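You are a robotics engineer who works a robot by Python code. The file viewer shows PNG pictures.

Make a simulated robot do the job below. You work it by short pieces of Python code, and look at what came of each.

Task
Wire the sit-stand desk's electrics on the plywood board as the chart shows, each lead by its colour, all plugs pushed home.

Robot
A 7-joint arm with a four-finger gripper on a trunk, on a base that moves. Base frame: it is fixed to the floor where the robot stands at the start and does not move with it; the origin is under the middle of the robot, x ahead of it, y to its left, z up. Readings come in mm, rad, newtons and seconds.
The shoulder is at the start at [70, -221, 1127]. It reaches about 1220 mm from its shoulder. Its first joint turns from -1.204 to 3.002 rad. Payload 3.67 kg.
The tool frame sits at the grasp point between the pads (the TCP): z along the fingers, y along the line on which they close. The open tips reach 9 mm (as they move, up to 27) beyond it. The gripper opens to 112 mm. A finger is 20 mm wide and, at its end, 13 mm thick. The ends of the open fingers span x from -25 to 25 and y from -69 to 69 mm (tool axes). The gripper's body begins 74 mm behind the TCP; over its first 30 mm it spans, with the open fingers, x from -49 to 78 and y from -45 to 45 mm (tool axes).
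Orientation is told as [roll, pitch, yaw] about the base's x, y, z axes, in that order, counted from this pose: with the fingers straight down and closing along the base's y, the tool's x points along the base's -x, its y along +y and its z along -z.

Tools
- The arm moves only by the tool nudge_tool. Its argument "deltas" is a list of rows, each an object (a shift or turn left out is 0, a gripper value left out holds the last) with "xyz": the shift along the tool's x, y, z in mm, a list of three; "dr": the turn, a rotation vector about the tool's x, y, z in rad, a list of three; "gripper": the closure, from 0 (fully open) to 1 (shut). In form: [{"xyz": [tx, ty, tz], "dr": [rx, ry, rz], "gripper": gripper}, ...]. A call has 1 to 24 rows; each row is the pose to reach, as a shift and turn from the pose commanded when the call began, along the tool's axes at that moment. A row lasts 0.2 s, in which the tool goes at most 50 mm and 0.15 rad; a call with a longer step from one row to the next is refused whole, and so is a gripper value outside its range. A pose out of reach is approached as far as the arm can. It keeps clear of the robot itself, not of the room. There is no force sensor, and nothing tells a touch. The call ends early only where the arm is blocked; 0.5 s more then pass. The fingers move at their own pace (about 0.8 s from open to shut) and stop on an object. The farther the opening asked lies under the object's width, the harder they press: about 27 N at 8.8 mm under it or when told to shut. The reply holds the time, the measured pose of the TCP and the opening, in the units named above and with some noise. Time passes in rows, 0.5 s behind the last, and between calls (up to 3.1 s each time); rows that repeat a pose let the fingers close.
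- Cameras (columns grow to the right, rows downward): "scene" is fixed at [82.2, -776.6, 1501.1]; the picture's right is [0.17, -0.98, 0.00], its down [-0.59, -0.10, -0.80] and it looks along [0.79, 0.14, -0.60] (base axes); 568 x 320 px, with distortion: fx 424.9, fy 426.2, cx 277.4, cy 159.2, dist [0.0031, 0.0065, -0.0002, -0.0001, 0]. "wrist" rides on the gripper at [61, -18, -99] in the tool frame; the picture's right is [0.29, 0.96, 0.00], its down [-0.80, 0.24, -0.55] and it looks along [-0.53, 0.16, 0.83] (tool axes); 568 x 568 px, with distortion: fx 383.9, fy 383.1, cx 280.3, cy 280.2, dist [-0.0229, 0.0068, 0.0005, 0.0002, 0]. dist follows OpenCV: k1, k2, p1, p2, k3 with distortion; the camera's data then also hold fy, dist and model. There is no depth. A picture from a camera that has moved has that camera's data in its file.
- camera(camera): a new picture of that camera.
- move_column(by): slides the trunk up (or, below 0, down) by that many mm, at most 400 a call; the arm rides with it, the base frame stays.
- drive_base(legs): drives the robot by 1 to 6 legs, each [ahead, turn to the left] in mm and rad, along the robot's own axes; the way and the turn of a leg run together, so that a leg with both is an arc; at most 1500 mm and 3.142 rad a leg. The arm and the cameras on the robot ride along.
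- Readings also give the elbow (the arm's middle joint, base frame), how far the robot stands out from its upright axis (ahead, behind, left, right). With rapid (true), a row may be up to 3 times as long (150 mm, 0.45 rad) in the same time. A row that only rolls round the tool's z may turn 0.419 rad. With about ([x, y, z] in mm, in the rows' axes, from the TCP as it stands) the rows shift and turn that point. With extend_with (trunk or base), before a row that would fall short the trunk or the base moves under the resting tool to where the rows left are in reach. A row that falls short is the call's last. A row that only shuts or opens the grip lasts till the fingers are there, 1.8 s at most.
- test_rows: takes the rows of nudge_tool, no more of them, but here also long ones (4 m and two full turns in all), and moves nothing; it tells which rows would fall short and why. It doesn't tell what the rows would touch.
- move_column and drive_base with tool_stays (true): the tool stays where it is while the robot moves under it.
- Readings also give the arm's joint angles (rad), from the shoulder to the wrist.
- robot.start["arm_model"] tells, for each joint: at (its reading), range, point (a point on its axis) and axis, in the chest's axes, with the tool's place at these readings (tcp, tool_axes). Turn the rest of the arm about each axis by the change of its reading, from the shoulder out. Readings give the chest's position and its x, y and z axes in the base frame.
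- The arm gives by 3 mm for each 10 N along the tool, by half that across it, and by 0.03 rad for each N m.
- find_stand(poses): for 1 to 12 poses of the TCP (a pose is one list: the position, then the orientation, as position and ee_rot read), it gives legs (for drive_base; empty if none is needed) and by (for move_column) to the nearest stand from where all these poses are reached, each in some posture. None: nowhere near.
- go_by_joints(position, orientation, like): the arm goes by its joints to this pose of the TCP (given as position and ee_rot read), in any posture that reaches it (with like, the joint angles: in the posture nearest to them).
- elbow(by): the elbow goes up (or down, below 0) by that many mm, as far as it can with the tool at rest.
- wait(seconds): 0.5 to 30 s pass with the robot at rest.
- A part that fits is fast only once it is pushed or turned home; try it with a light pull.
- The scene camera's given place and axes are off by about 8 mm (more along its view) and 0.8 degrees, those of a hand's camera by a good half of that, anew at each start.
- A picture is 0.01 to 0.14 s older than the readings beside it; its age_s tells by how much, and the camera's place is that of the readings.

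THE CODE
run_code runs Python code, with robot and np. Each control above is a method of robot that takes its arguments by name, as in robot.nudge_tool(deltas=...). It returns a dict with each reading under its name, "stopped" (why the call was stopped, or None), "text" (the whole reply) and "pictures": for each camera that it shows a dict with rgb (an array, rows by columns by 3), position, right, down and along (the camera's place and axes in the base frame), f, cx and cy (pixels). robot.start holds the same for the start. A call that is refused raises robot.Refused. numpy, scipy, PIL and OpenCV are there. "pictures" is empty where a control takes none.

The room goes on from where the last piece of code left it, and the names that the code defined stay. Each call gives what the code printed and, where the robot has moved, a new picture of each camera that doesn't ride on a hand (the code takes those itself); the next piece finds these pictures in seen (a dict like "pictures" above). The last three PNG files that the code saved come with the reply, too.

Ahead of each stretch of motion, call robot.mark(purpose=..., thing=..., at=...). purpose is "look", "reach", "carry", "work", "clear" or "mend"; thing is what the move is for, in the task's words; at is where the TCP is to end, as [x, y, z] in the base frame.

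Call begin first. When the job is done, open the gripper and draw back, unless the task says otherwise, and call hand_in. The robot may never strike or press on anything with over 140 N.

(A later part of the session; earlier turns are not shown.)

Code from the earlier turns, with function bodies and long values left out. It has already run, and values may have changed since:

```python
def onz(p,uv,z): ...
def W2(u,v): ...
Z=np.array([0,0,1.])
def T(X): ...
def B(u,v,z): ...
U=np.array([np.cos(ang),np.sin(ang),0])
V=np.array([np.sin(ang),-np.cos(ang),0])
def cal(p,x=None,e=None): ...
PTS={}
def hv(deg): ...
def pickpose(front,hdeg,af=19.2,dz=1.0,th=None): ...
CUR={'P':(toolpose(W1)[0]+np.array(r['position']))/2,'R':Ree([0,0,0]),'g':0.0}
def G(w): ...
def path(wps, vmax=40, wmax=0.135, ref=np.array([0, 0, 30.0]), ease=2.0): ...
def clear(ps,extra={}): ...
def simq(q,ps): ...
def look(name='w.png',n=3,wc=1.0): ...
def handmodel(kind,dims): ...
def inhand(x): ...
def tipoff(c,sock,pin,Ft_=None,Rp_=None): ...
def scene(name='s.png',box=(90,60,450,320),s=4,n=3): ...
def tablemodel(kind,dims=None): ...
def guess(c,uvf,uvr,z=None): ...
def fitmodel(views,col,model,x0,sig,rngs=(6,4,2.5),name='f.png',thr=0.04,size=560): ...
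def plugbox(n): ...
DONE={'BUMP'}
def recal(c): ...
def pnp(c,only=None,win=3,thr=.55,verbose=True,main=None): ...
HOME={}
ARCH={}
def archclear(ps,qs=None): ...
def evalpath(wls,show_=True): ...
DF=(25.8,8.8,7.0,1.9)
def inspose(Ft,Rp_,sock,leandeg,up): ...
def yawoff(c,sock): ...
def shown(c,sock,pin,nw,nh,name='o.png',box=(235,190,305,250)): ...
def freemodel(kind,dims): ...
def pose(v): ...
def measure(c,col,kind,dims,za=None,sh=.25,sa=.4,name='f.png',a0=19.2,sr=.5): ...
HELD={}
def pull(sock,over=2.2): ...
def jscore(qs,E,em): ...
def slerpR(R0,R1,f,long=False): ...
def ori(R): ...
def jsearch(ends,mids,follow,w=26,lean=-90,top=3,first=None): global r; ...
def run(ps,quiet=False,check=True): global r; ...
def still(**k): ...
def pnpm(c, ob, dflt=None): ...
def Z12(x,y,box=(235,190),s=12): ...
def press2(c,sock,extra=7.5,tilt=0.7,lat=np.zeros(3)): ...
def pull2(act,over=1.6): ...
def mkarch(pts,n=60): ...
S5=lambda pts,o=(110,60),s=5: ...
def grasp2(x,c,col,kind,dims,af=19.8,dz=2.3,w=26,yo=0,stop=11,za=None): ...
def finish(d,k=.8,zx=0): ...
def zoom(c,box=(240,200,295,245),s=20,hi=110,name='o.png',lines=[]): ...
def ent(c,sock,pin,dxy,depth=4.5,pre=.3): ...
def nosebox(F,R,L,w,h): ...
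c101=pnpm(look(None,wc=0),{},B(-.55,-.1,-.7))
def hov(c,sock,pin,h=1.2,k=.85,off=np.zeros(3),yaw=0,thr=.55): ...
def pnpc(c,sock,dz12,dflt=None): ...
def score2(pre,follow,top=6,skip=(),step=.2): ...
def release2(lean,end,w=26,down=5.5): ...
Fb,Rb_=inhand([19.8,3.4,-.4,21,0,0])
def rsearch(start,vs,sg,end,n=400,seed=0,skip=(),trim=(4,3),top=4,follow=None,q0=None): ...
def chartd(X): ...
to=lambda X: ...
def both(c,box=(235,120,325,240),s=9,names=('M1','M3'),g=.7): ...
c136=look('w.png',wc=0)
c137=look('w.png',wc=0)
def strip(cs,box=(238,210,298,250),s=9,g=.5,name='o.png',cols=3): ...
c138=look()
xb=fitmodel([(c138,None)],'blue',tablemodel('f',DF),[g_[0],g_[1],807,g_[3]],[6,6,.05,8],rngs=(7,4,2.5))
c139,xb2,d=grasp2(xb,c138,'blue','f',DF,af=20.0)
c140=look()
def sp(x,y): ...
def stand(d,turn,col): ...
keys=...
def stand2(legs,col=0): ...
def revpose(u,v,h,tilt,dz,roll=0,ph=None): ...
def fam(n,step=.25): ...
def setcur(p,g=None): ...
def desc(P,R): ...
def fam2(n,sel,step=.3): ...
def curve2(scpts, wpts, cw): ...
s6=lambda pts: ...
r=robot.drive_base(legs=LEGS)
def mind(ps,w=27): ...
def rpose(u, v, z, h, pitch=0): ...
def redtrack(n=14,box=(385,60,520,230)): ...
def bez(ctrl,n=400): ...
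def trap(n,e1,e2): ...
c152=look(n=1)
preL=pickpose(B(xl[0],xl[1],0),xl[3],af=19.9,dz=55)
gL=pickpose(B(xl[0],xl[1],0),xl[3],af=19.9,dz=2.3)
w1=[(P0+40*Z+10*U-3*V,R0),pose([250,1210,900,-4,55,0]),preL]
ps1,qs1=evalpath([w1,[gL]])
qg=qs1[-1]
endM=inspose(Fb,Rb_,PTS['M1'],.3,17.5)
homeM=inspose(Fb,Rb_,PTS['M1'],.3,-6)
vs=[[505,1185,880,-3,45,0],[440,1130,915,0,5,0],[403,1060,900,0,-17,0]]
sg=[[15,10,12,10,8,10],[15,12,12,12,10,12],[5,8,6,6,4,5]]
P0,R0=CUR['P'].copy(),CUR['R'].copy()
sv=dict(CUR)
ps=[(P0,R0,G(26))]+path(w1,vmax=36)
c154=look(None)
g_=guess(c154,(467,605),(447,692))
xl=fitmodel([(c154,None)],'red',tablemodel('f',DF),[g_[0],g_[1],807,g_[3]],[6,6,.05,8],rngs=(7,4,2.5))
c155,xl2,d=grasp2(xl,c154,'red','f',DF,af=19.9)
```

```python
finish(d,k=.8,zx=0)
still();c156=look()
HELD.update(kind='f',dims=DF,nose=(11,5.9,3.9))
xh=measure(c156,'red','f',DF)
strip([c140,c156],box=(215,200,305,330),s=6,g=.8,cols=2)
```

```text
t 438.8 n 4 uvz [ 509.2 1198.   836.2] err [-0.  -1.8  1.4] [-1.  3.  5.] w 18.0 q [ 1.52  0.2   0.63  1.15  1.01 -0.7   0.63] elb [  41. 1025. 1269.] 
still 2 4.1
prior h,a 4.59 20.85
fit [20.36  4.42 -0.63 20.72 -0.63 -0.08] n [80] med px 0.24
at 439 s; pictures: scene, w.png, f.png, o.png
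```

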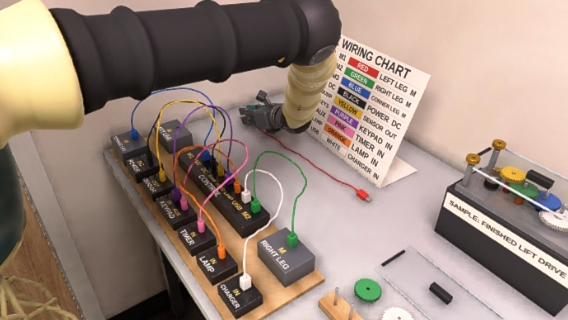

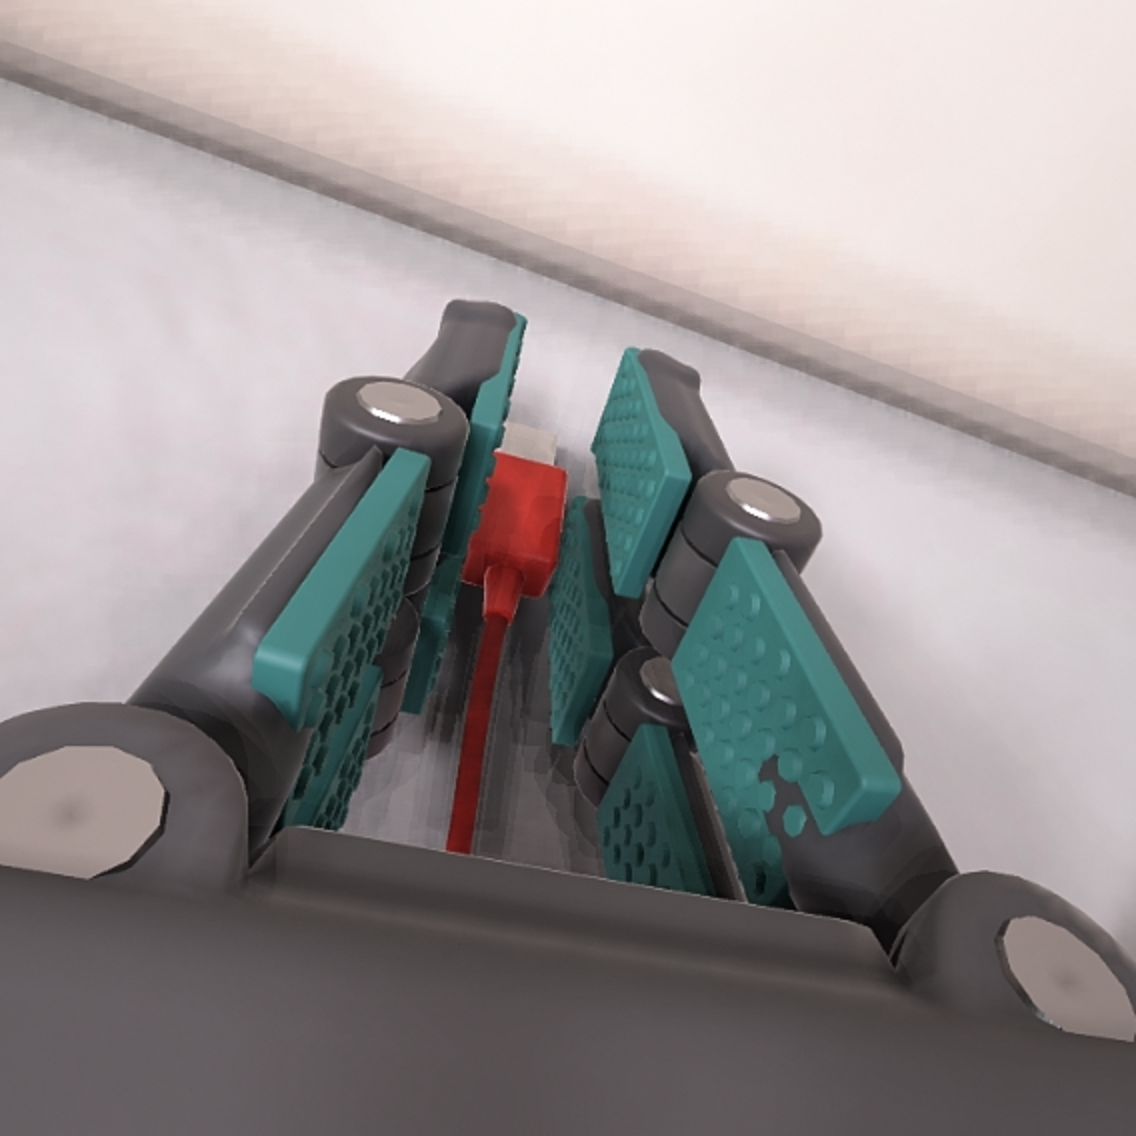

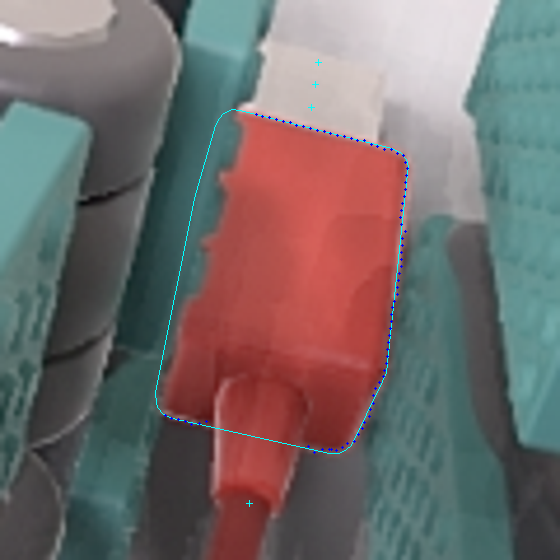

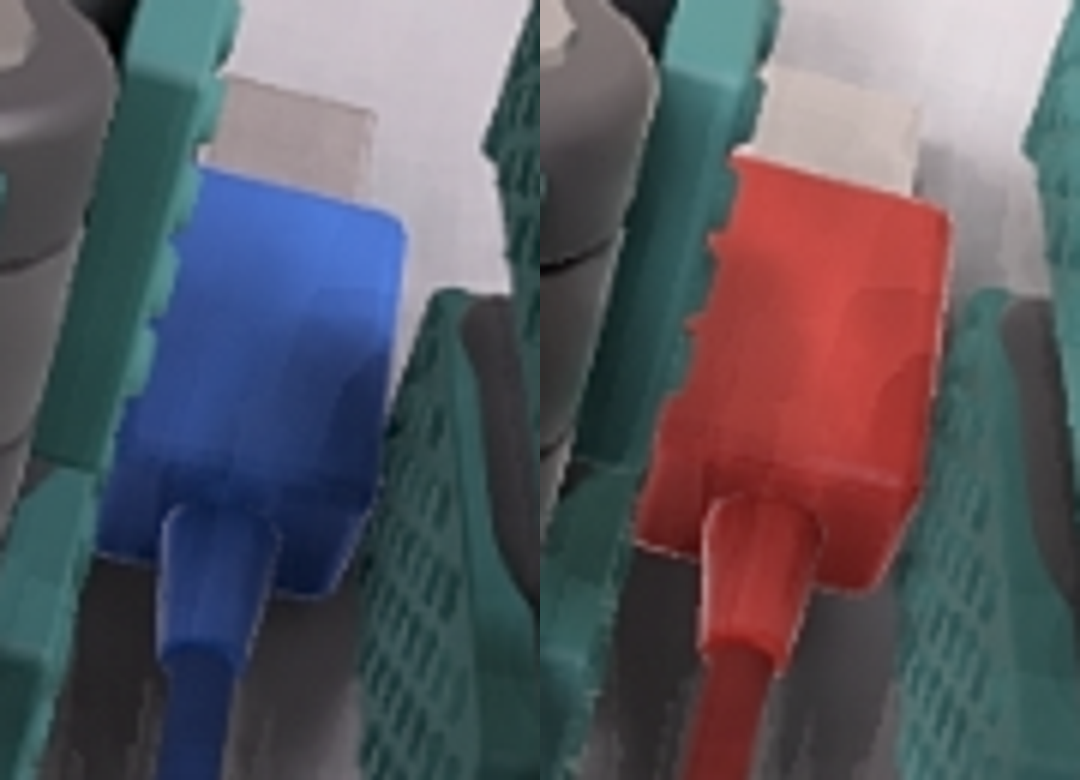

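```python
Ft,Rp=inhand(xh)
cc=cal(c152['raw'])
for n,p in(('LLEG',(175,471)),('M1',(115,656))):print(n,T(onz(cc,W2(*p),PTS[n][2])-PTS[n]).round(1))
endM=inspose(Ft,Rp,PTS['M1']+2*U+2*V,.3,18.5);homeM=inspose(Ft,Rp,PTS['M1'],.3,-6)
st=[(CUR['P']+25*Z-5*U,CUR['R'])]
vs=[[498,1181,895,-3,46,-10],[436,1141,907,12,9,-20],[405,1058,890,-4,-14,-5]]
sg=[[10,8,10,8,6,8],[12,10,10,10,8,10],[4,8,5,5,4,4]]
o=rsearch(st,vs,sg,[endM],n=200,skip=('black','blue','yellow'),trim=(4,4),follow=[[homeM]])
w_=st+[pose(a) for a in o[0][1]]+[endM];ps,qs=evalpath([w_])
```

```text
LLEG [ 2.4 -1.9  0. ]
M1 [ 0.3 -1.8  0. ]
0.87 [[490.0, 1184.0, 895.0, -1.0, 46.0, -10.0], [431.0, 1141.0, 907.0, 12.0, 11.0, -19.0], [405.0, 1056.0, 886.0, -4.0, -15.0, -5.0]] [0.33, 0.09, 0.19, -12.0, 177.0, 1276.0, 18, 94, 82] [ 1.89 -0.07  0.72  1.65  2.    1.08  0.1 ] [0.31, 1.06, 0.02, 181.0, 184.0, 1443.0]
0.85 [[500.0, 1180.0, 899.0, -2.0, 46.0, -10.0], [437.0, 1139.0, 901.0, 12.0, 9.0, -20.0], [408.0, 1058.0, 891.0, -5.0, -13.0, -6.0]] [0.32, 0.08, 0.2, -4.0, 180.0, 1276.0, 18, 97, 85] [ 1.89 -0.08  0.72  1.65  2.01  1.08  0.1 ] [0.31, 1.06, 0.02, 183.0, 186.0, 1445.0]
0.82 [[505.0, 1177.0, 895.0, -3.0, 47.0, -10.0], [436.0, 1141.0, 901.0, 12.0, 10.0, -20.0], [404.0, 1058.0, 892.0, -5.0, -13.0, -5.0]] [0.34, 0.06, 0.2, -5.0, 174.0, 1276.0, 18, 95, 81] [ 1.88 -0.07  0.74  1.65  1.99  1.1   0.1 ] [0.32, 1.07, 0.02, 177.0, 180.0, 1440.0]
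0.81 [[500.0, 1180.0, 899.0, -2.0, 46.0, -10.0], [436.0, 1141.0, 901.0, 12.0, 9.0, -20.0], [405.0, 1058.0, 891.0, -5.0, -15.0, -5.0]] [0.32, 0.06, 0.2, -6.0, 178.0, 1276.0, 19, 73, 77] [ 1.89 -0.08  0.72  1.65  2.    1.08  0.1 ] [0.31, 1.06, 0.02, 181.0, 184.0, 1444.0]
rows 18 clear {'table': (11.4, 0), 'ctl': (28.1, 17), 'pM3': (30.1, 16)}
arches {'yellow': (-8, 17, 'body'), 'black': (-10, 15, 'fingers'), 'blue': (-27, 16, 'body')}
margins [0.97 0.33 1.84 0.81 0.86 0.92 2.36] j6min 0.08 dq 0.20 err 0.000 elbow u -12.0 177.0 zmin 1277.0 end [ 1.89 -0.08  0.72  1.65  2.    1.08  0.1 ]
at 439 s; pictures: none, as the robot has not moved
```

```python
endM=inspose(Ft,Rp,PTS['M1']+.5*U,.3,18.5)
w_=st+[pose(a) for a in o[0][1]]+[endM];ps=path(w_,vmax=28,wmax=.12,ease=3);print(len(ps))
robot.mark(purpose='carry',thing='red plug to M1',at=endM[0].round().tolist())
run(ps+[ps[-1]])
still();c157=pnp(look(),main='M1',win=4.5,thr=.4,only=['M1','LLEG']);X,ax=tipoff(c157,'M1',12);yawoff(c157,'M1')
xh2=fitmodel([(c157,c157['w'])],'red',handmodel('f',DF),xh,[1,.3,.5,1,1,1],rngs=(4,2.5))
shown(c157,'M1',12,5.9,3.9,box=(235,165,305,245))
```

```text
22
t 443.9 n 23 uvz [427.7 969.7 904.4] err [-0.   0.6  1.6] [ 2.  5. -0.] w 18.0 q [ 1.87 -0.04  0.76  1.66  1.96  1.11  0.12] elb [ 165.  981. 1454.] 
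still 1 4.9
pnp shift [-0.    0.18  0.02] [-0.1 -0.   0. ] {'M1': [0.0, 0.0]}
tip [ 0.69 -0.12  7.24] axis [ 0.005 -0.001 -1.   ]
yaw off 0.01
fit [20.48  4.58 -0.85 21.11 -1.1   0.74] n [74] med px 0.25
at 444 s; pictures: scene, w.png, f.png, o.png
```

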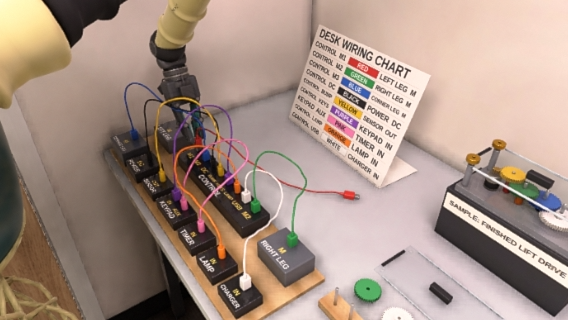

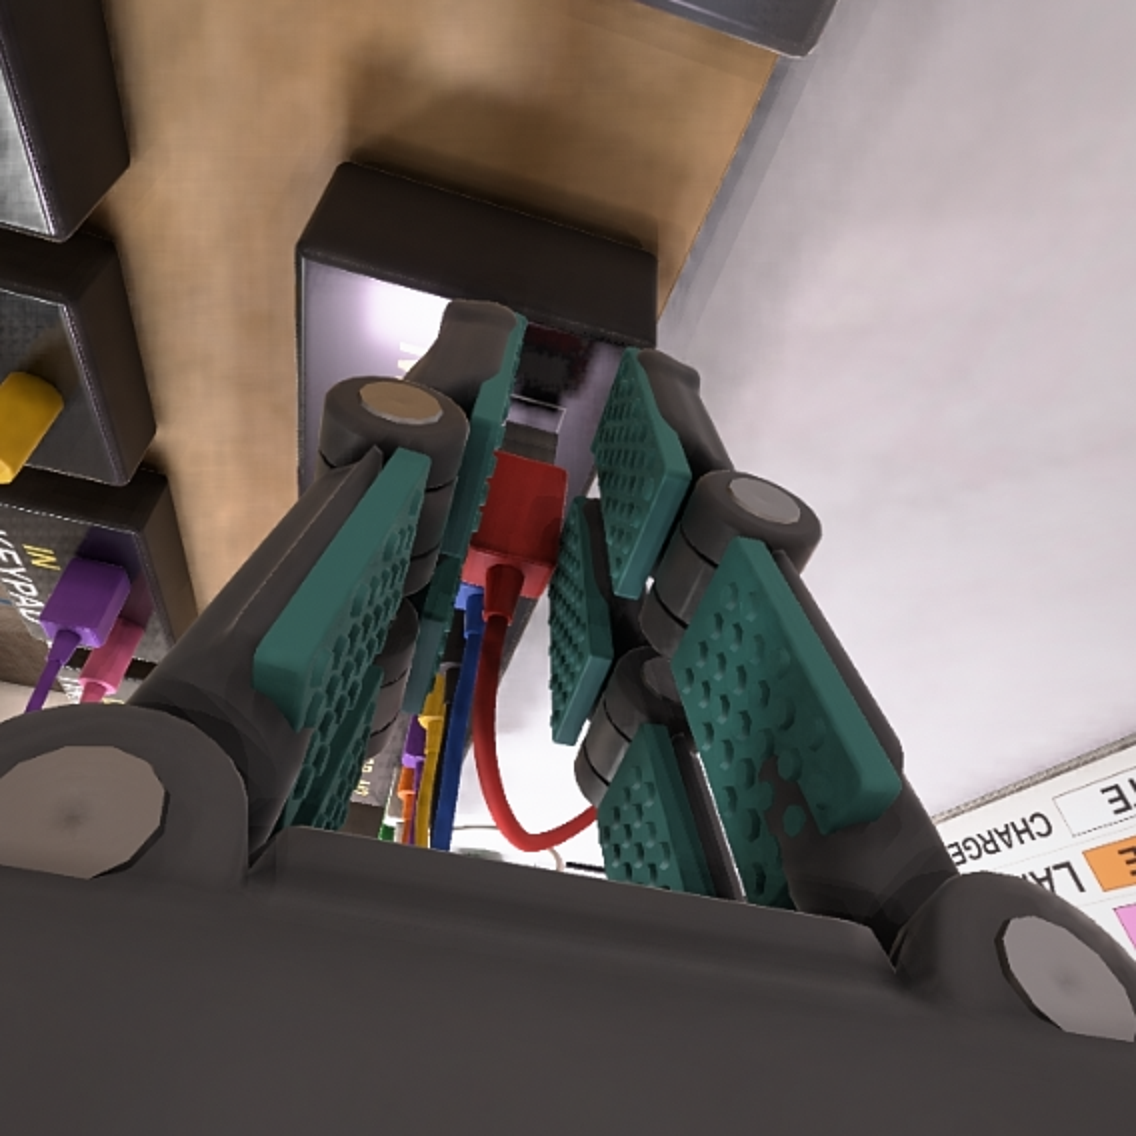

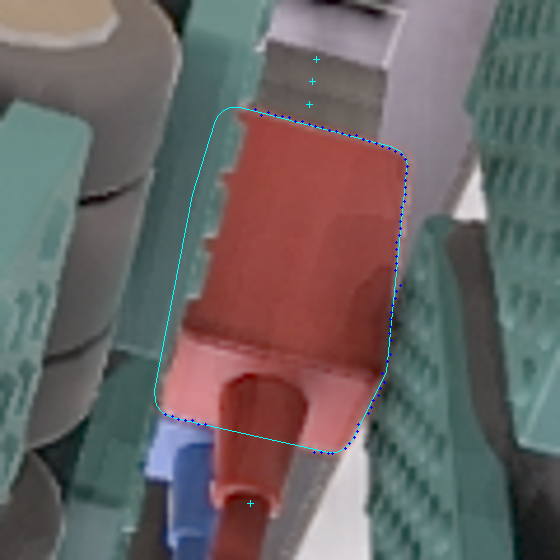

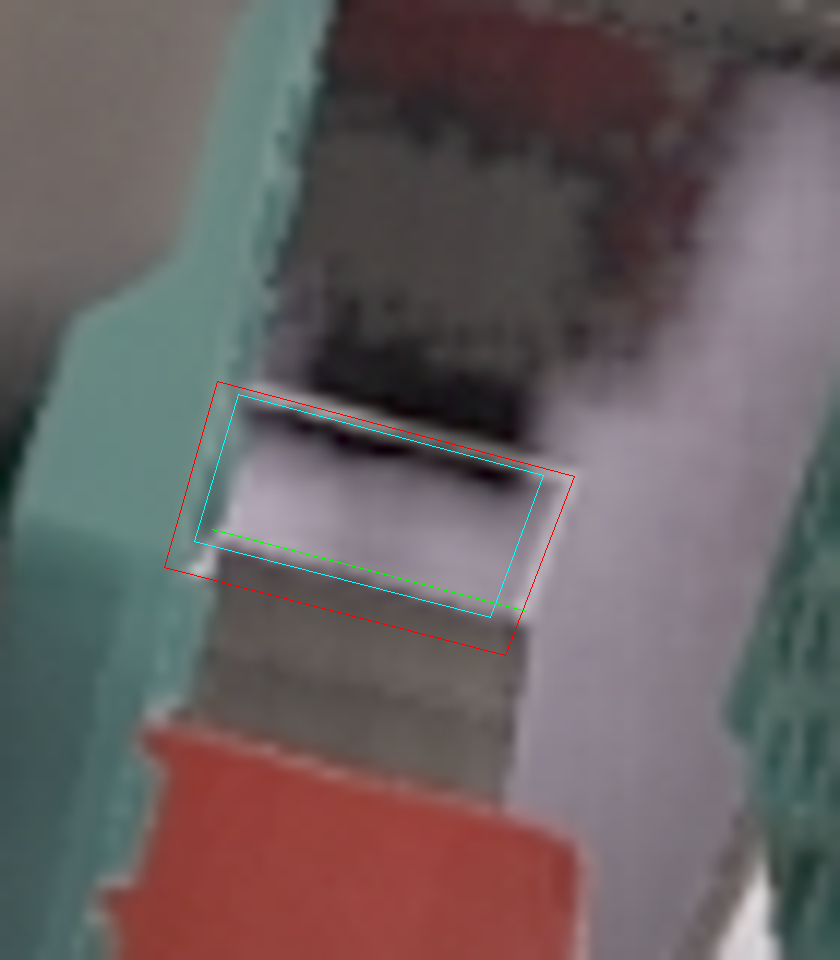

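```python
robot.mark(purpose='work',thing='red plug into M1',at=(CUR['P']-19*Z).round().tolist())
c158,X=hov(c157,'M1',12,h=1.3,k=.8,off=.15*U,yaw=0,thr=.4);yawoff(c158,'M1')
shown(c158,'M1',12,5.9,3.9,box=(235,185,305,245))
```

```text
tip [ 0.69 -0.12  7.24] axis [ 0.005 -0.001 -1.   ]
t 444.7 n 2 uvz [426.6 966.3 897. ] err [-0.7 -2.9  0.2] [ 2.  5. -0.] w 18.0 q [ 1.86 -0.05  0.75  1.66  1.95  1.1   0.13] elb [ 169.  981. 1448.] 
still 0 4.9
pnp shift [-0.51  1.25  0.19] [-0.2 -0.1  0.1] {'M1': [0.0, 0.0]}
tip [-0.15 -0.3   0.35] axis [ 0.006 -0.    -1.   ]
yaw off -0.01
at 445 s; pictures: scene, o.png
```

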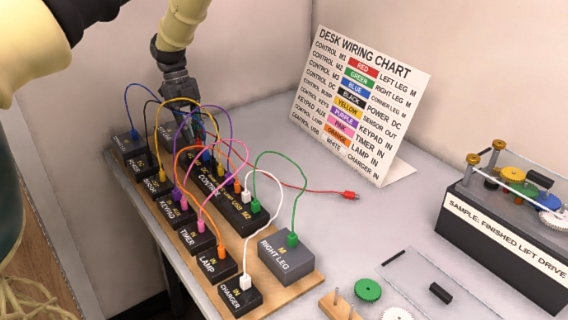

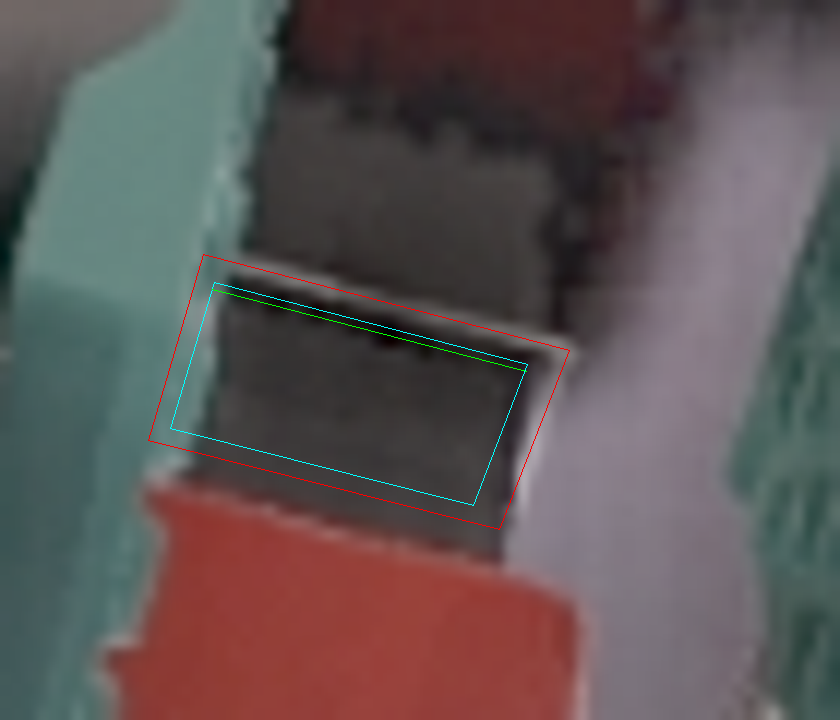

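```python
c159,X2=ent(c158,'M1',12,.25*U+.3*V,depth=5)
shown(c159,'M1',12,5.9,3.9,box=(235,185,305,245))
```

```text
tip [-0.15 -0.3   0.35] axis [ 0.006 -0.    -1.   ]
t 445.8 n 4 uvz [428.8 966.5 894.6] err [ 1.2 -3.   3.1] [-1. -2. -0.] w 18.0 q [ 1.85 -0.06  0.75  1.65  1.95  1.11  0.13] elb [ 172.  981. 1445.] 
still 5 9.2
no sockets
tip [ 1.45 -2.76 -1.75] axis [-0.001  0.002 -1.   ]
at 446 s; pictures: scene, o.png
```

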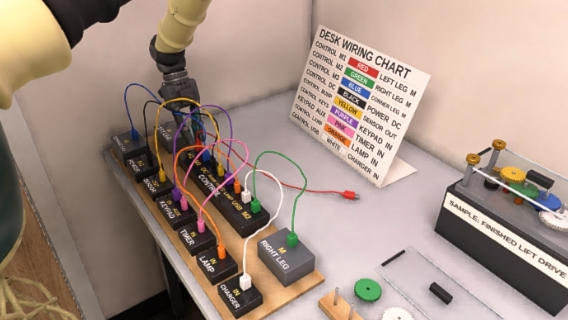

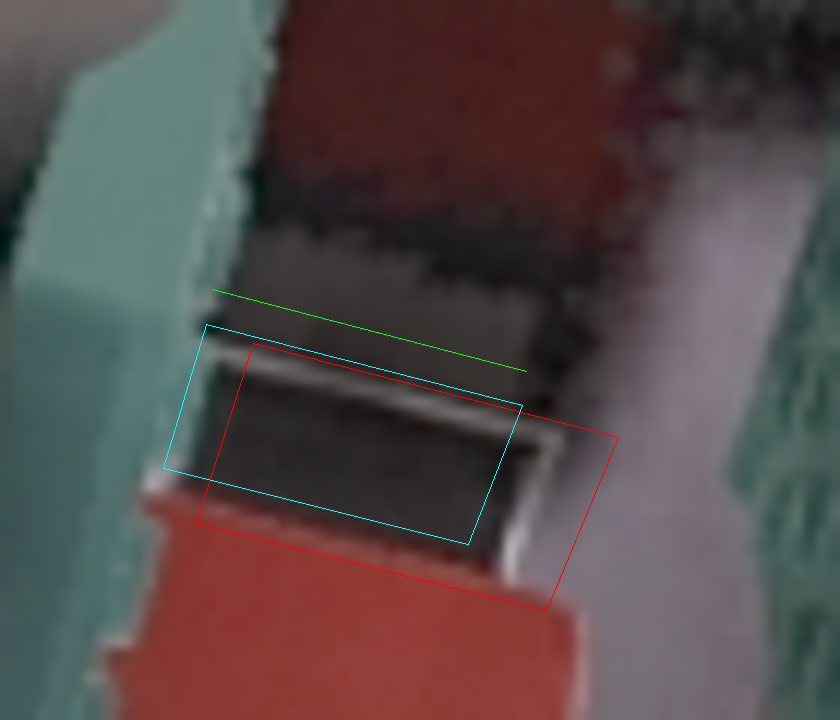

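```python
c159=pnpc(c159,'M1',(-60,0),dflt=2.6*V);tipoff(c159,'M1',12)
press2(c159,'M1',extra=10.0,tilt=1.0)
still();c160=look('w.png',wc=0);tipoff(c160,'M1',0);print(HOME,r['position'])
strip([c101,c136,c160],box=(238,205,298,255))
```

```text
tip [ 1.79 -0.57 -2.15] axis [-0.001  0.002 -1.   ]
tip [ 1.8  -0.59  9.85] axis [-0.001  0.002 -1.   ]
t 447.0 n 5 uvz [427.5 967.2 884.6] err [ 0.6 -2.2  9.9] [ -2. -14.   3.] w 18.0 q [ 1.84 -0.06  0.74  1.64  1.94  1.1   0.13] elb [ 172.  982. 1438.] 
still 0 4.8
tip [ 0.97 -2.19  0.68] axis [ 0.003  0.003 -1.   ]
{'z': np.float64(884.2413748256778), 'tilt': 1.0, 'act': np.float64(883.5494015081212), 'lat': array([0., 0., 0.])} [984.2, -386.8, 884.6]
at 447 s; pictures: scene, w.png, o.png
```

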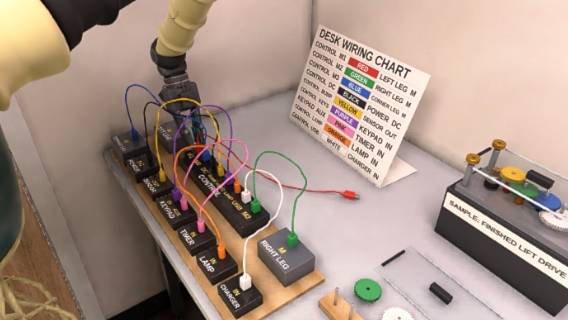

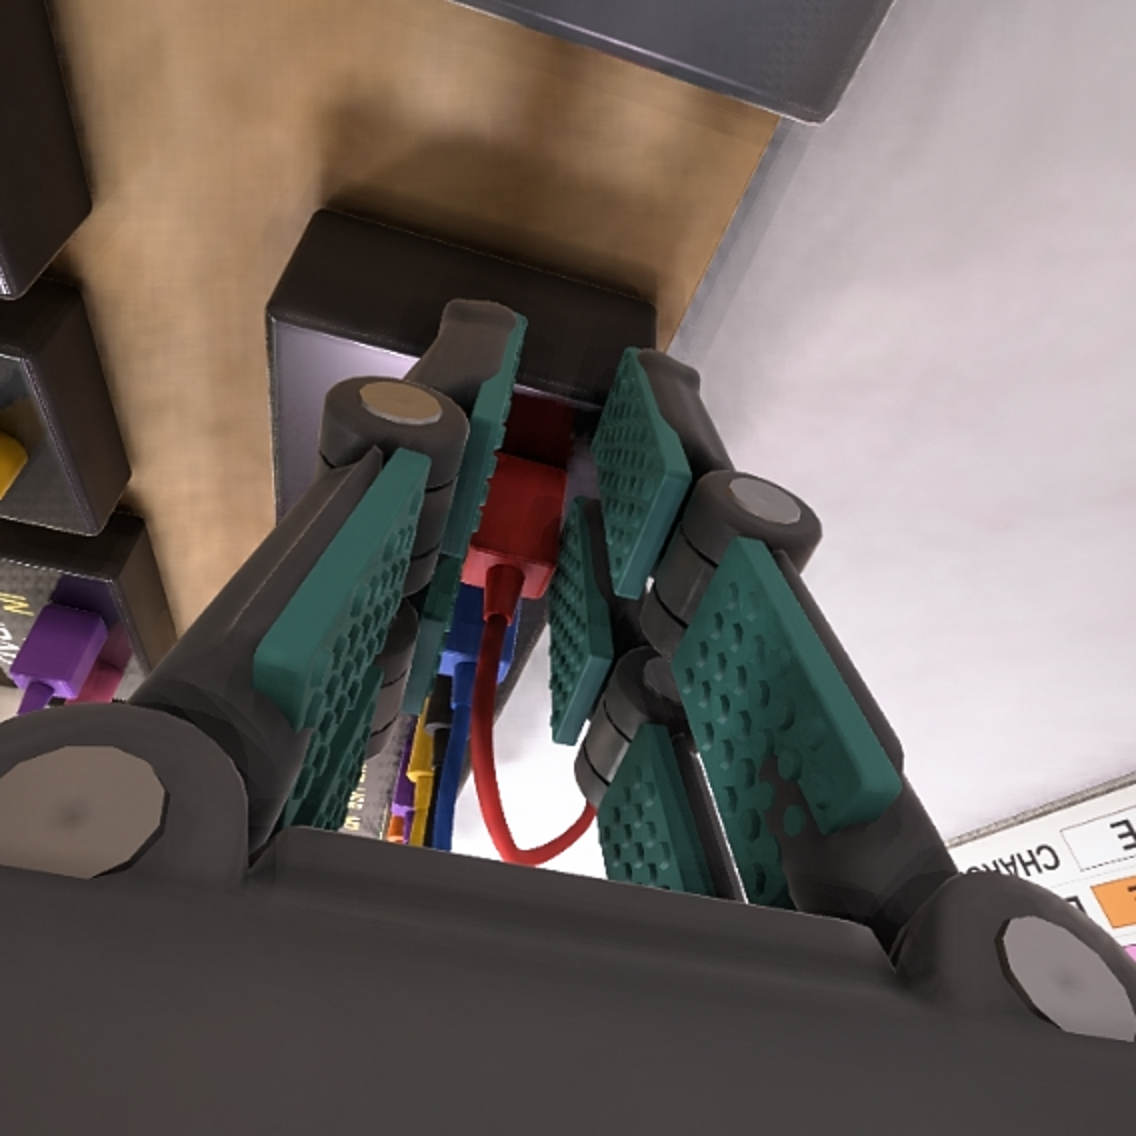

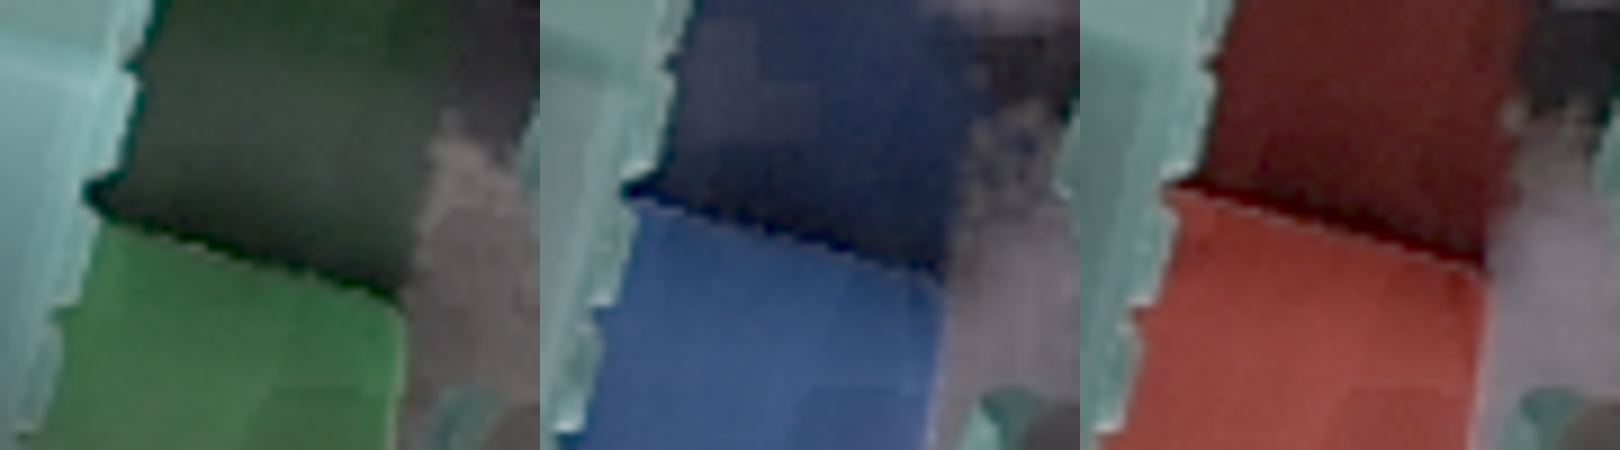

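```python
z0=r['position'][2]
pull2(z0,2.4)
still();c161=look('w.png',wc=0);tipoff(c161,'M1',0);print(z0,r['position'])
strip([c137,c160,c161],box=(238,185,298,255))
sc=scene('s.png',(320,175,380,215),16,6)
```

```text
t 447.7 n 2 uvz [427.2 967.5 884.7] err [-0.3 -2.  -1.8] [2. 6. 2.] w 18.0 q [ 1.84 -0.06  0.74  1.65  1.95  1.09  0.13] elb [ 171.  983. 1442.] 
still 3 7.2
tip [ 0.59 -1.44  0.24] axis [ 0.006 -0.    -1.   ]
884.6 [984.2, -387.2, 884.7]
at 448 s; pictures: scene, w.png, o.png, s.png
```

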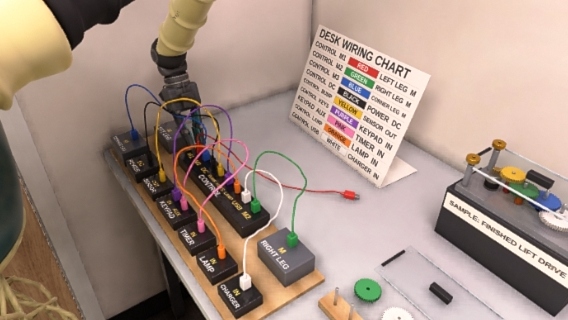

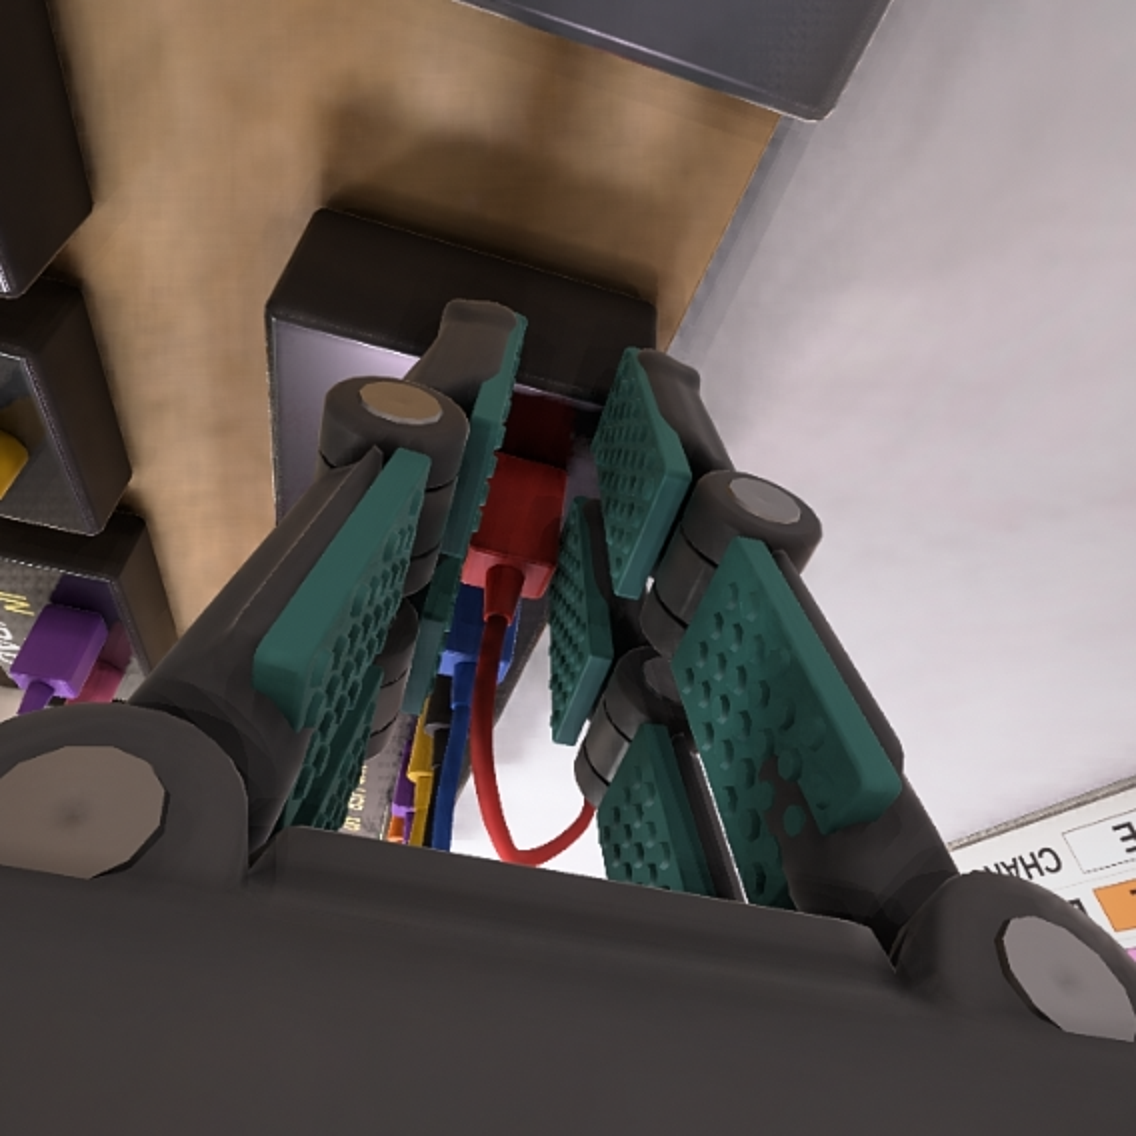

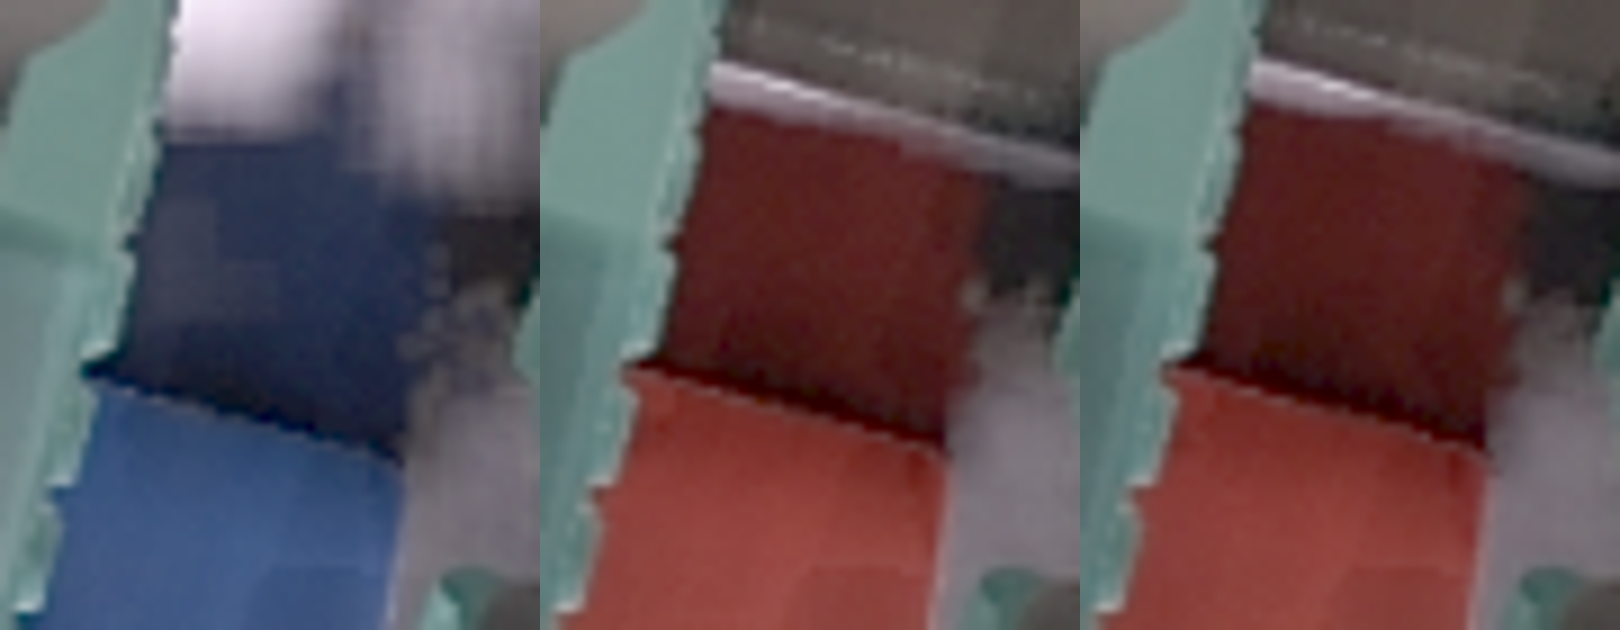

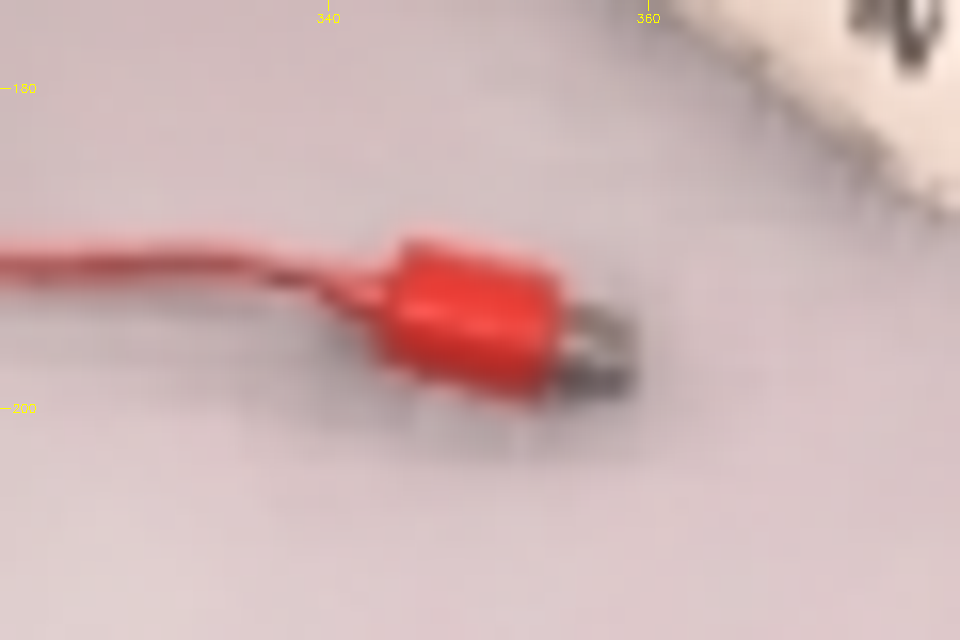

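```python
DONE.add('M1');plugbox('M1')
f_=T(onz(sc,(353.7,195.7),807));b_=T(onz(sc,(343.6,193.7),807));print(f_,b_,np.degrees(np.arctan2(*(f_-b_)[1::-1])))
xq=fitmodel([(sc,None)],'red',tablemodel('f',DF),[f_[0],f_[1],807,145],[6,6,.05,8],rngs=(3,2.5))
print('cable',[T(onz(sc,p,804)).round() for p in[(334,191),(320,191)]])
xq=[xq[0]+2,xq[1]+2.5,807,xq[3]]
preQ=pickpose(B(xq[0],xq[1],0),xq[3],af=20,dz=55);gQ=pickpose(B(xq[0],xq[1],0),xq[3],af=20,dz=2.3)
keys['R2']=gQ;fam2('R2',lambda q:q[4]+q[6]>2,.2);fam2('LLEG',lambda q:True,.2)
clear([(gQ[0],gQ[1],G(26))]);archclear([(gQ[0],gQ[1],G(26))])
```

```text
[  58.428 1215.975  807.   ] [  78.576 1200.869  807.   ] 143.1395778375671
fit [  57.69 1216.13  807.    146.07] n [21] med px 0.07
cable [array([ 103., 1191.,  804.]), array([ 123., 1162.,  804.])]
  R2
      [1.53 0.38 0.73 1.57 0.9  1.79 2.73] [ -49. 1031. 1279.]
      [1.62 0.27 0.56 1.57 1.05 1.67 2.81] [   3. 1033. 1318.]
      [1.68 0.15 0.4  1.57 1.19 1.54 2.87] [  60. 1027. 1348.]
      [1.72 0.02 0.25 1.57 1.32 1.4  2.92] [ 120. 1012. 1369.]
      [ 1.75 -0.11  0.1   1.57  1.45  1.26  2.95] [ 180.  989. 1380.]
      [ 1.75 -0.25 -0.05  1.57  1.58  1.11  2.96] [ 239.  960. 1380.]
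  LLEG
      [ 1.35  0.38  1.38  1.81  1.22  1.   -2.92] [ -42. 1020. 1209.]
      [ 1.35  0.38  1.38  1.81 -1.92 -1.    0.22] [ -42. 1020. 1209.]
      [ 1.5   0.34  1.2   1.81  1.3   0.85 -2.86] [ -19. 1031. 1278.]
      [ 1.5   0.34  1.2   1.81 -1.85 -0.85  0.29] [ -19. 1031. 1278.]
      [ 1.64  0.27  1.02  1.81  1.37  0.69 -2.8 ] [  14. 1032. 1344.]
      [ 1.64  0.27  1.02  1.81 -1.77 -0.69  0.34] [  14. 1032. 1344.]
      [ 1.77  0.18  0.87  1.81  1.45  0.53 -2.76] [  55. 1022. 1404.]
      [ 1.77  0.18  0.87  1.81 -1.69 -0.53  0.38] [  55. 1022. 1404.]
      [ 1.88  0.08  0.72  1.81  1.55  0.37 -2.73] [ 102. 1001. 1456.]
      [ 1.88  0.08  0.72  1.81 -1.6  -0.37  0.41] [ 102. 1001. 1456.]
      [ 1.97 -0.04  0.59  1.81  1.69  0.21 -2.76] [ 155.  971. 1499.]
      [ 1.97 -0.04  0.59  1.81 -1.45 -0.21  0.38] [ 155.  971. 1499.]
      [ 2.05 -0.19  0.45  1.81  2.76  0.04  2.58] [ 217.  927. 1532.]
      [ 2.05 -0.19  0.45  1.81 -0.38 -0.04 -0.56] [ 217.  927. 1532.]
      [ 2.12 -0.35  0.32  1.81 -1.74  0.17  0.92] [ 279.  875. 1549.]
      [ 2.12 -0.35  0.32  1.81  1.4  -0.17 -2.22] [ 279.  875. 1549.]
rows 1 clear {'table': (2.3, 0)}
arches {'purple': (28, 0, 'wrist')}
at 448 s; pictures: f.png
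```

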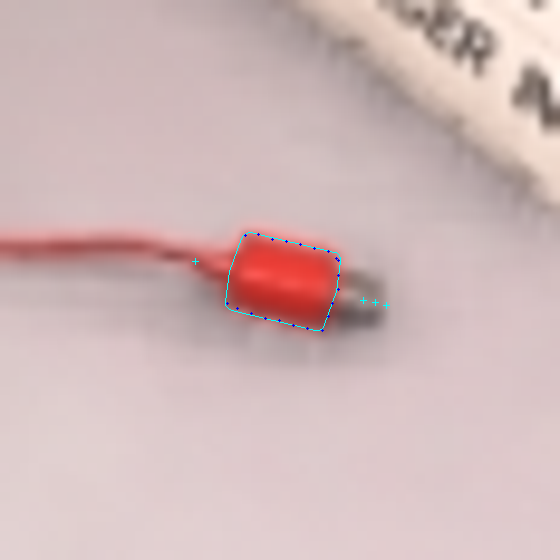

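```python
ARCH['red']=mkarch([(399,968.7,885),(393,978,925),(365,1005,938),(310,1045,905),(230,1100,845),(150,1150,808)])
sv=dict(CUR);P0,R0=CUR['P'].copy()-4.5*Z,CUR['R'].copy();CUR['P']=P0+2*Z;CUR['g']=G(26)
st=[(P0+32*Z+18*hv(0),R0)]
vs=[[420,1062,965,18,-12,0],[300,1160,1010,75,5,0],[130,1190,960,130,40,0]]
o=rsearch(st,vs,[[12,15,12,12,8,8],[25,20,15,15,12,12],[20,12,12,10,10,10]],[preQ],n=260,skip=('black','yellow','blue'),follow=[[gQ]])
CUR.update(sv)
```

```text
-0.23 [[414.0, 1055.0, 986.0, 3.0, -9.0, 3.0], [361.0, 1185.0, 1021.0, 33.0, 19.0, -6.0], [114.0, 1192.0, 951.0, 122.0, 25.0, 16.0]] [0.17, 0.5, 0.21, -222.0, 177.0, 1384.0, 31, 83, 31] [1.75 0.22 0.46 1.65 1.16 1.61 2.84] [0.15, 1.59, 0.05, 29.0, 39.0, 1338.0]
-0.23 [[422.0, 1054.0, 988.0, 3.0, -11.0, 3.0], [361.0, 1180.0, 1021.0, 33.0, 19.0, -6.0], [105.0, 1200.0, 947.0, 122.0, 24.0, 16.0]] [0.17, 0.49, 0.21, -227.0, 177.0, 1384.0, 31, 73, 31] [1.75 0.22 0.46 1.65 1.16 1.61 2.84] [0.15, 1.59, 0.05, 30.0, 40.0, 1339.0]
-0.26 [[422.0, 1054.0, 988.0, 3.0, -11.0, 3.0], [361.0, 1182.0, 1021.0, 33.0, 19.0, -6.0], [105.0, 1199.0, 951.0, 122.0, 24.0, 16.0]] [0.16, 0.49, 0.21, -227.0, 177.0, 1385.0, 31, 73, 31] [1.75 0.21 0.45 1.65 1.16 1.6  2.84] [0.15, 1.58, 0.05, 32.0, 41.0, 1339.0]
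-0.26 [[418.0, 1055.0, 986.0, 3.0, -9.0, 3.0], [361.0, 1185.0, 1030.0, 28.0, 19.0, -9.0], [114.0, 1192.0, 951.0, 128.0, 29.0, 16.0]] [0.18, 0.55, 0.22, -215.0, 177.0, 1377.0, 31, 81, 32] [1.73 0.25 0.5  1.65 1.13 1.64 2.82] [0.16, 1.62, 0.05, 17.0, 27.0, 1332.0]
at 448 s; pictures: none, as the robot has not moved
```

```python
v=[[420,1055,984,4,-10,3],[360,1183,1024,31,19,-7],[112,1193,951,125,27,16]]
ps=release2(0,[pose(a) for a in v]+[preQ],w=26,down=4.5)
qs,E,em=simq(np.array(r['joint angles']),ps);print(jscore(qs,E,em)[1],qs[-1].round(2),len(ps));clear(ps[4:]);archclear(ps[4:],qs[4:])
HELD.clear()
robot.mark(purpose='clear',thing='red plug in M1',at=ps[11][0].round().tolist())
n1=len(ps)+1-24
run(ps[:n1])
robot.mark(purpose='reach',thing='red lead, free plug',at=gQ[0].round().tolist())
run(ps[n1:]+[ps[-1]])
still();c162=look()
```

```text
(np.float64(0.17), np.float64(0.52), np.float64(0.22), np.float64(-220.0), np.float64(177.0), np.float64(1382.0)) [1.74 0.23 0.47 1.65 1.15 1.62 2.83] 33
rows 29 clear {}
arches {'yellow': (-2, 0, 'fingers'), 'purple': (8, 26, 'wrist'), 'green': (31, 24, 'body'), 'black': (-25, 0, 'fingers'), 'blue': (-24, 1, 'fingers'), 'red': (19, 0, 'fingers')}
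t 450.2 n 10 uvz [ 425.5 1105.3 1048.9] err [ 1.5 -1.2  2.1] [ 3. -3. -1.] w 25.8 q [2.   0.21 0.86 1.61 2.01 1.01 0.07] elb [  33.  994. 1519.] 
t 455.6 n 24 uvz [  88.1 1196.2  888.5] err [-1.7 -2.2  0.5] [-1.  5.  1.] w 25.8 q [1.73 0.26 0.51 1.66 1.12 1.65 2.82] elb [   9. 1028. 1375.] 
still 3 6.0
at 456 s; pictures: scene, w.png
```

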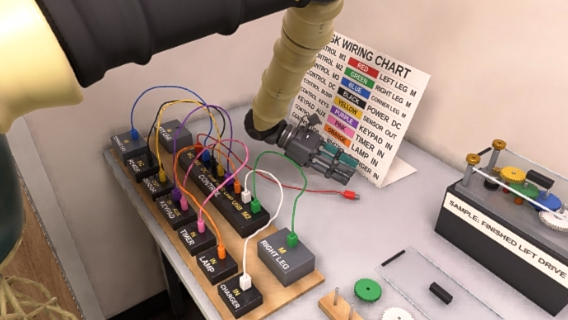

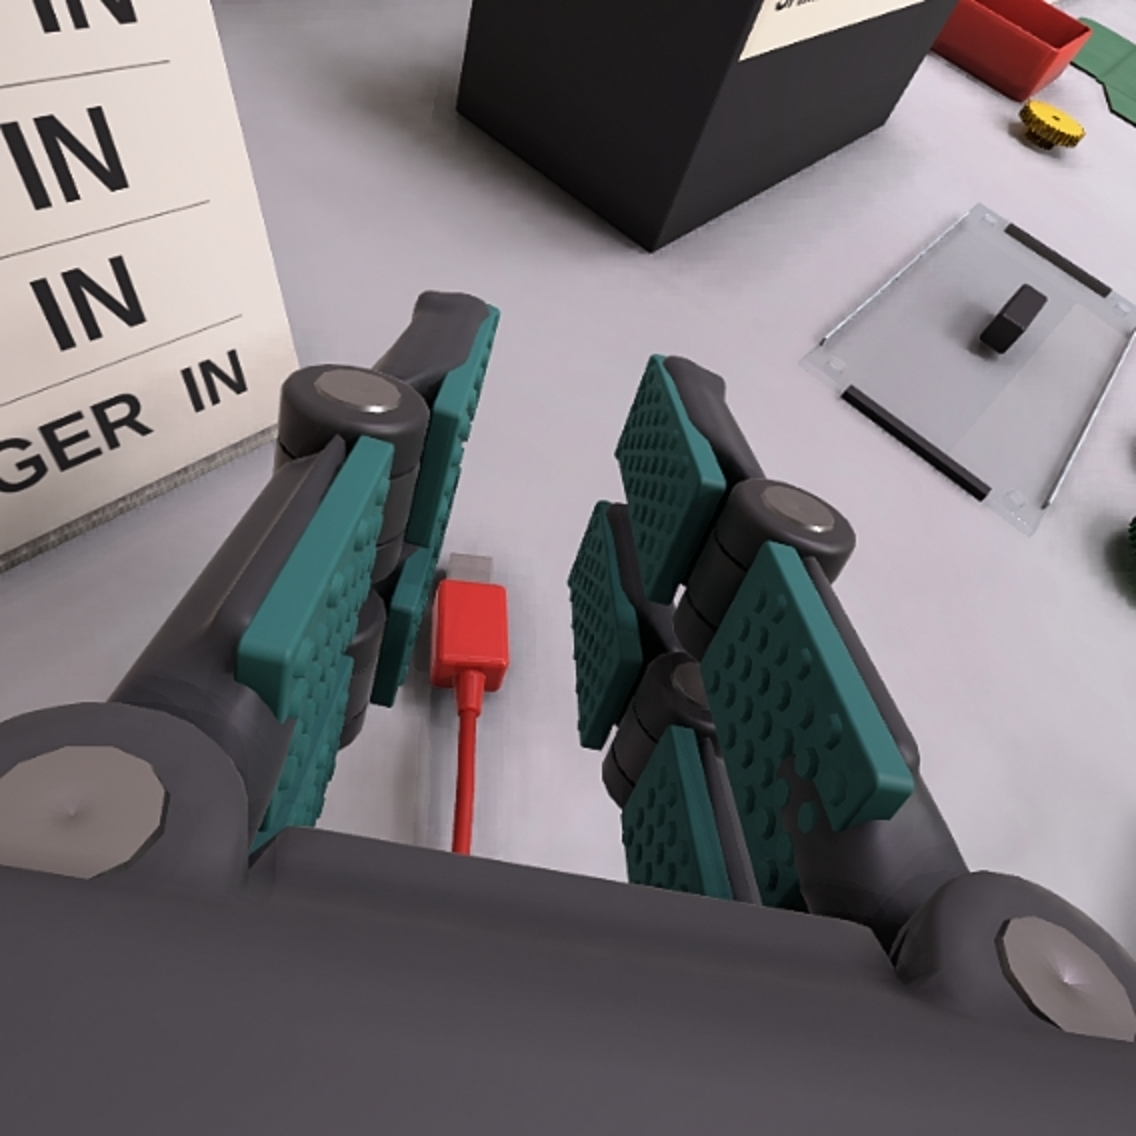

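```python
g_=guess(c162,(473,592),(470,672));print(g_)
xq=fitmodel([(c162,None)],'red',tablemodel('f',DF),[g_[0],g_[1],807,g_[3]],[6,6,.05,8],rngs=(7,4,2.5))
fitmodel([(c162,None)],'red',freemodel('f',DF),[*xq,0,0],[6,6,1,8,8,4],rngs=(4,2.5),name=None)
sc=scene('s.png',(100,60,400,260),5,4)
gQ=pickpose(B(xq[0],xq[1],0),xq[3],af=20,dz=2.3);evalpath([[gQ]])
```

```text
[np.float64(58.82247446526432), np.float64(1220.330924228105), 806.5, np.float64(138.3432835773077)]
fit [  60.06 1220.83  807.    136.69] n [104] med px 0.3
fit [  59.01 1220.49  805.44  138.14   -3.7     3.77] n [102] med px 0.36
rows 3 clear {'table': (2.3, 2), 'pKEYS': (35.4, 2)}
arches {'yellow': (31, 1, 'wrist'), 'purple': (12, 0, 'wrist'), 'pink': (23, 2, 'forearm'), 'orange': (39, 2, 'forearm'), 'white': (27, 2, 'forearm'), 'green': (13, 2, 'forearm'), 'black': (42, 0, 'wrist'), 'red': (-6, 2, 'wrist')}
margins [1.25 0.63 2.07 0.85 1.78 0.38 0.15] j6min 1.57 dq 0.09 err 0.000 elbow u 11.0 18.0 zmin 1343.0 end [1.67 0.23 0.45 1.66 0.96 1.57 2.85]
at 456 s; pictures: f.png, s.png
```

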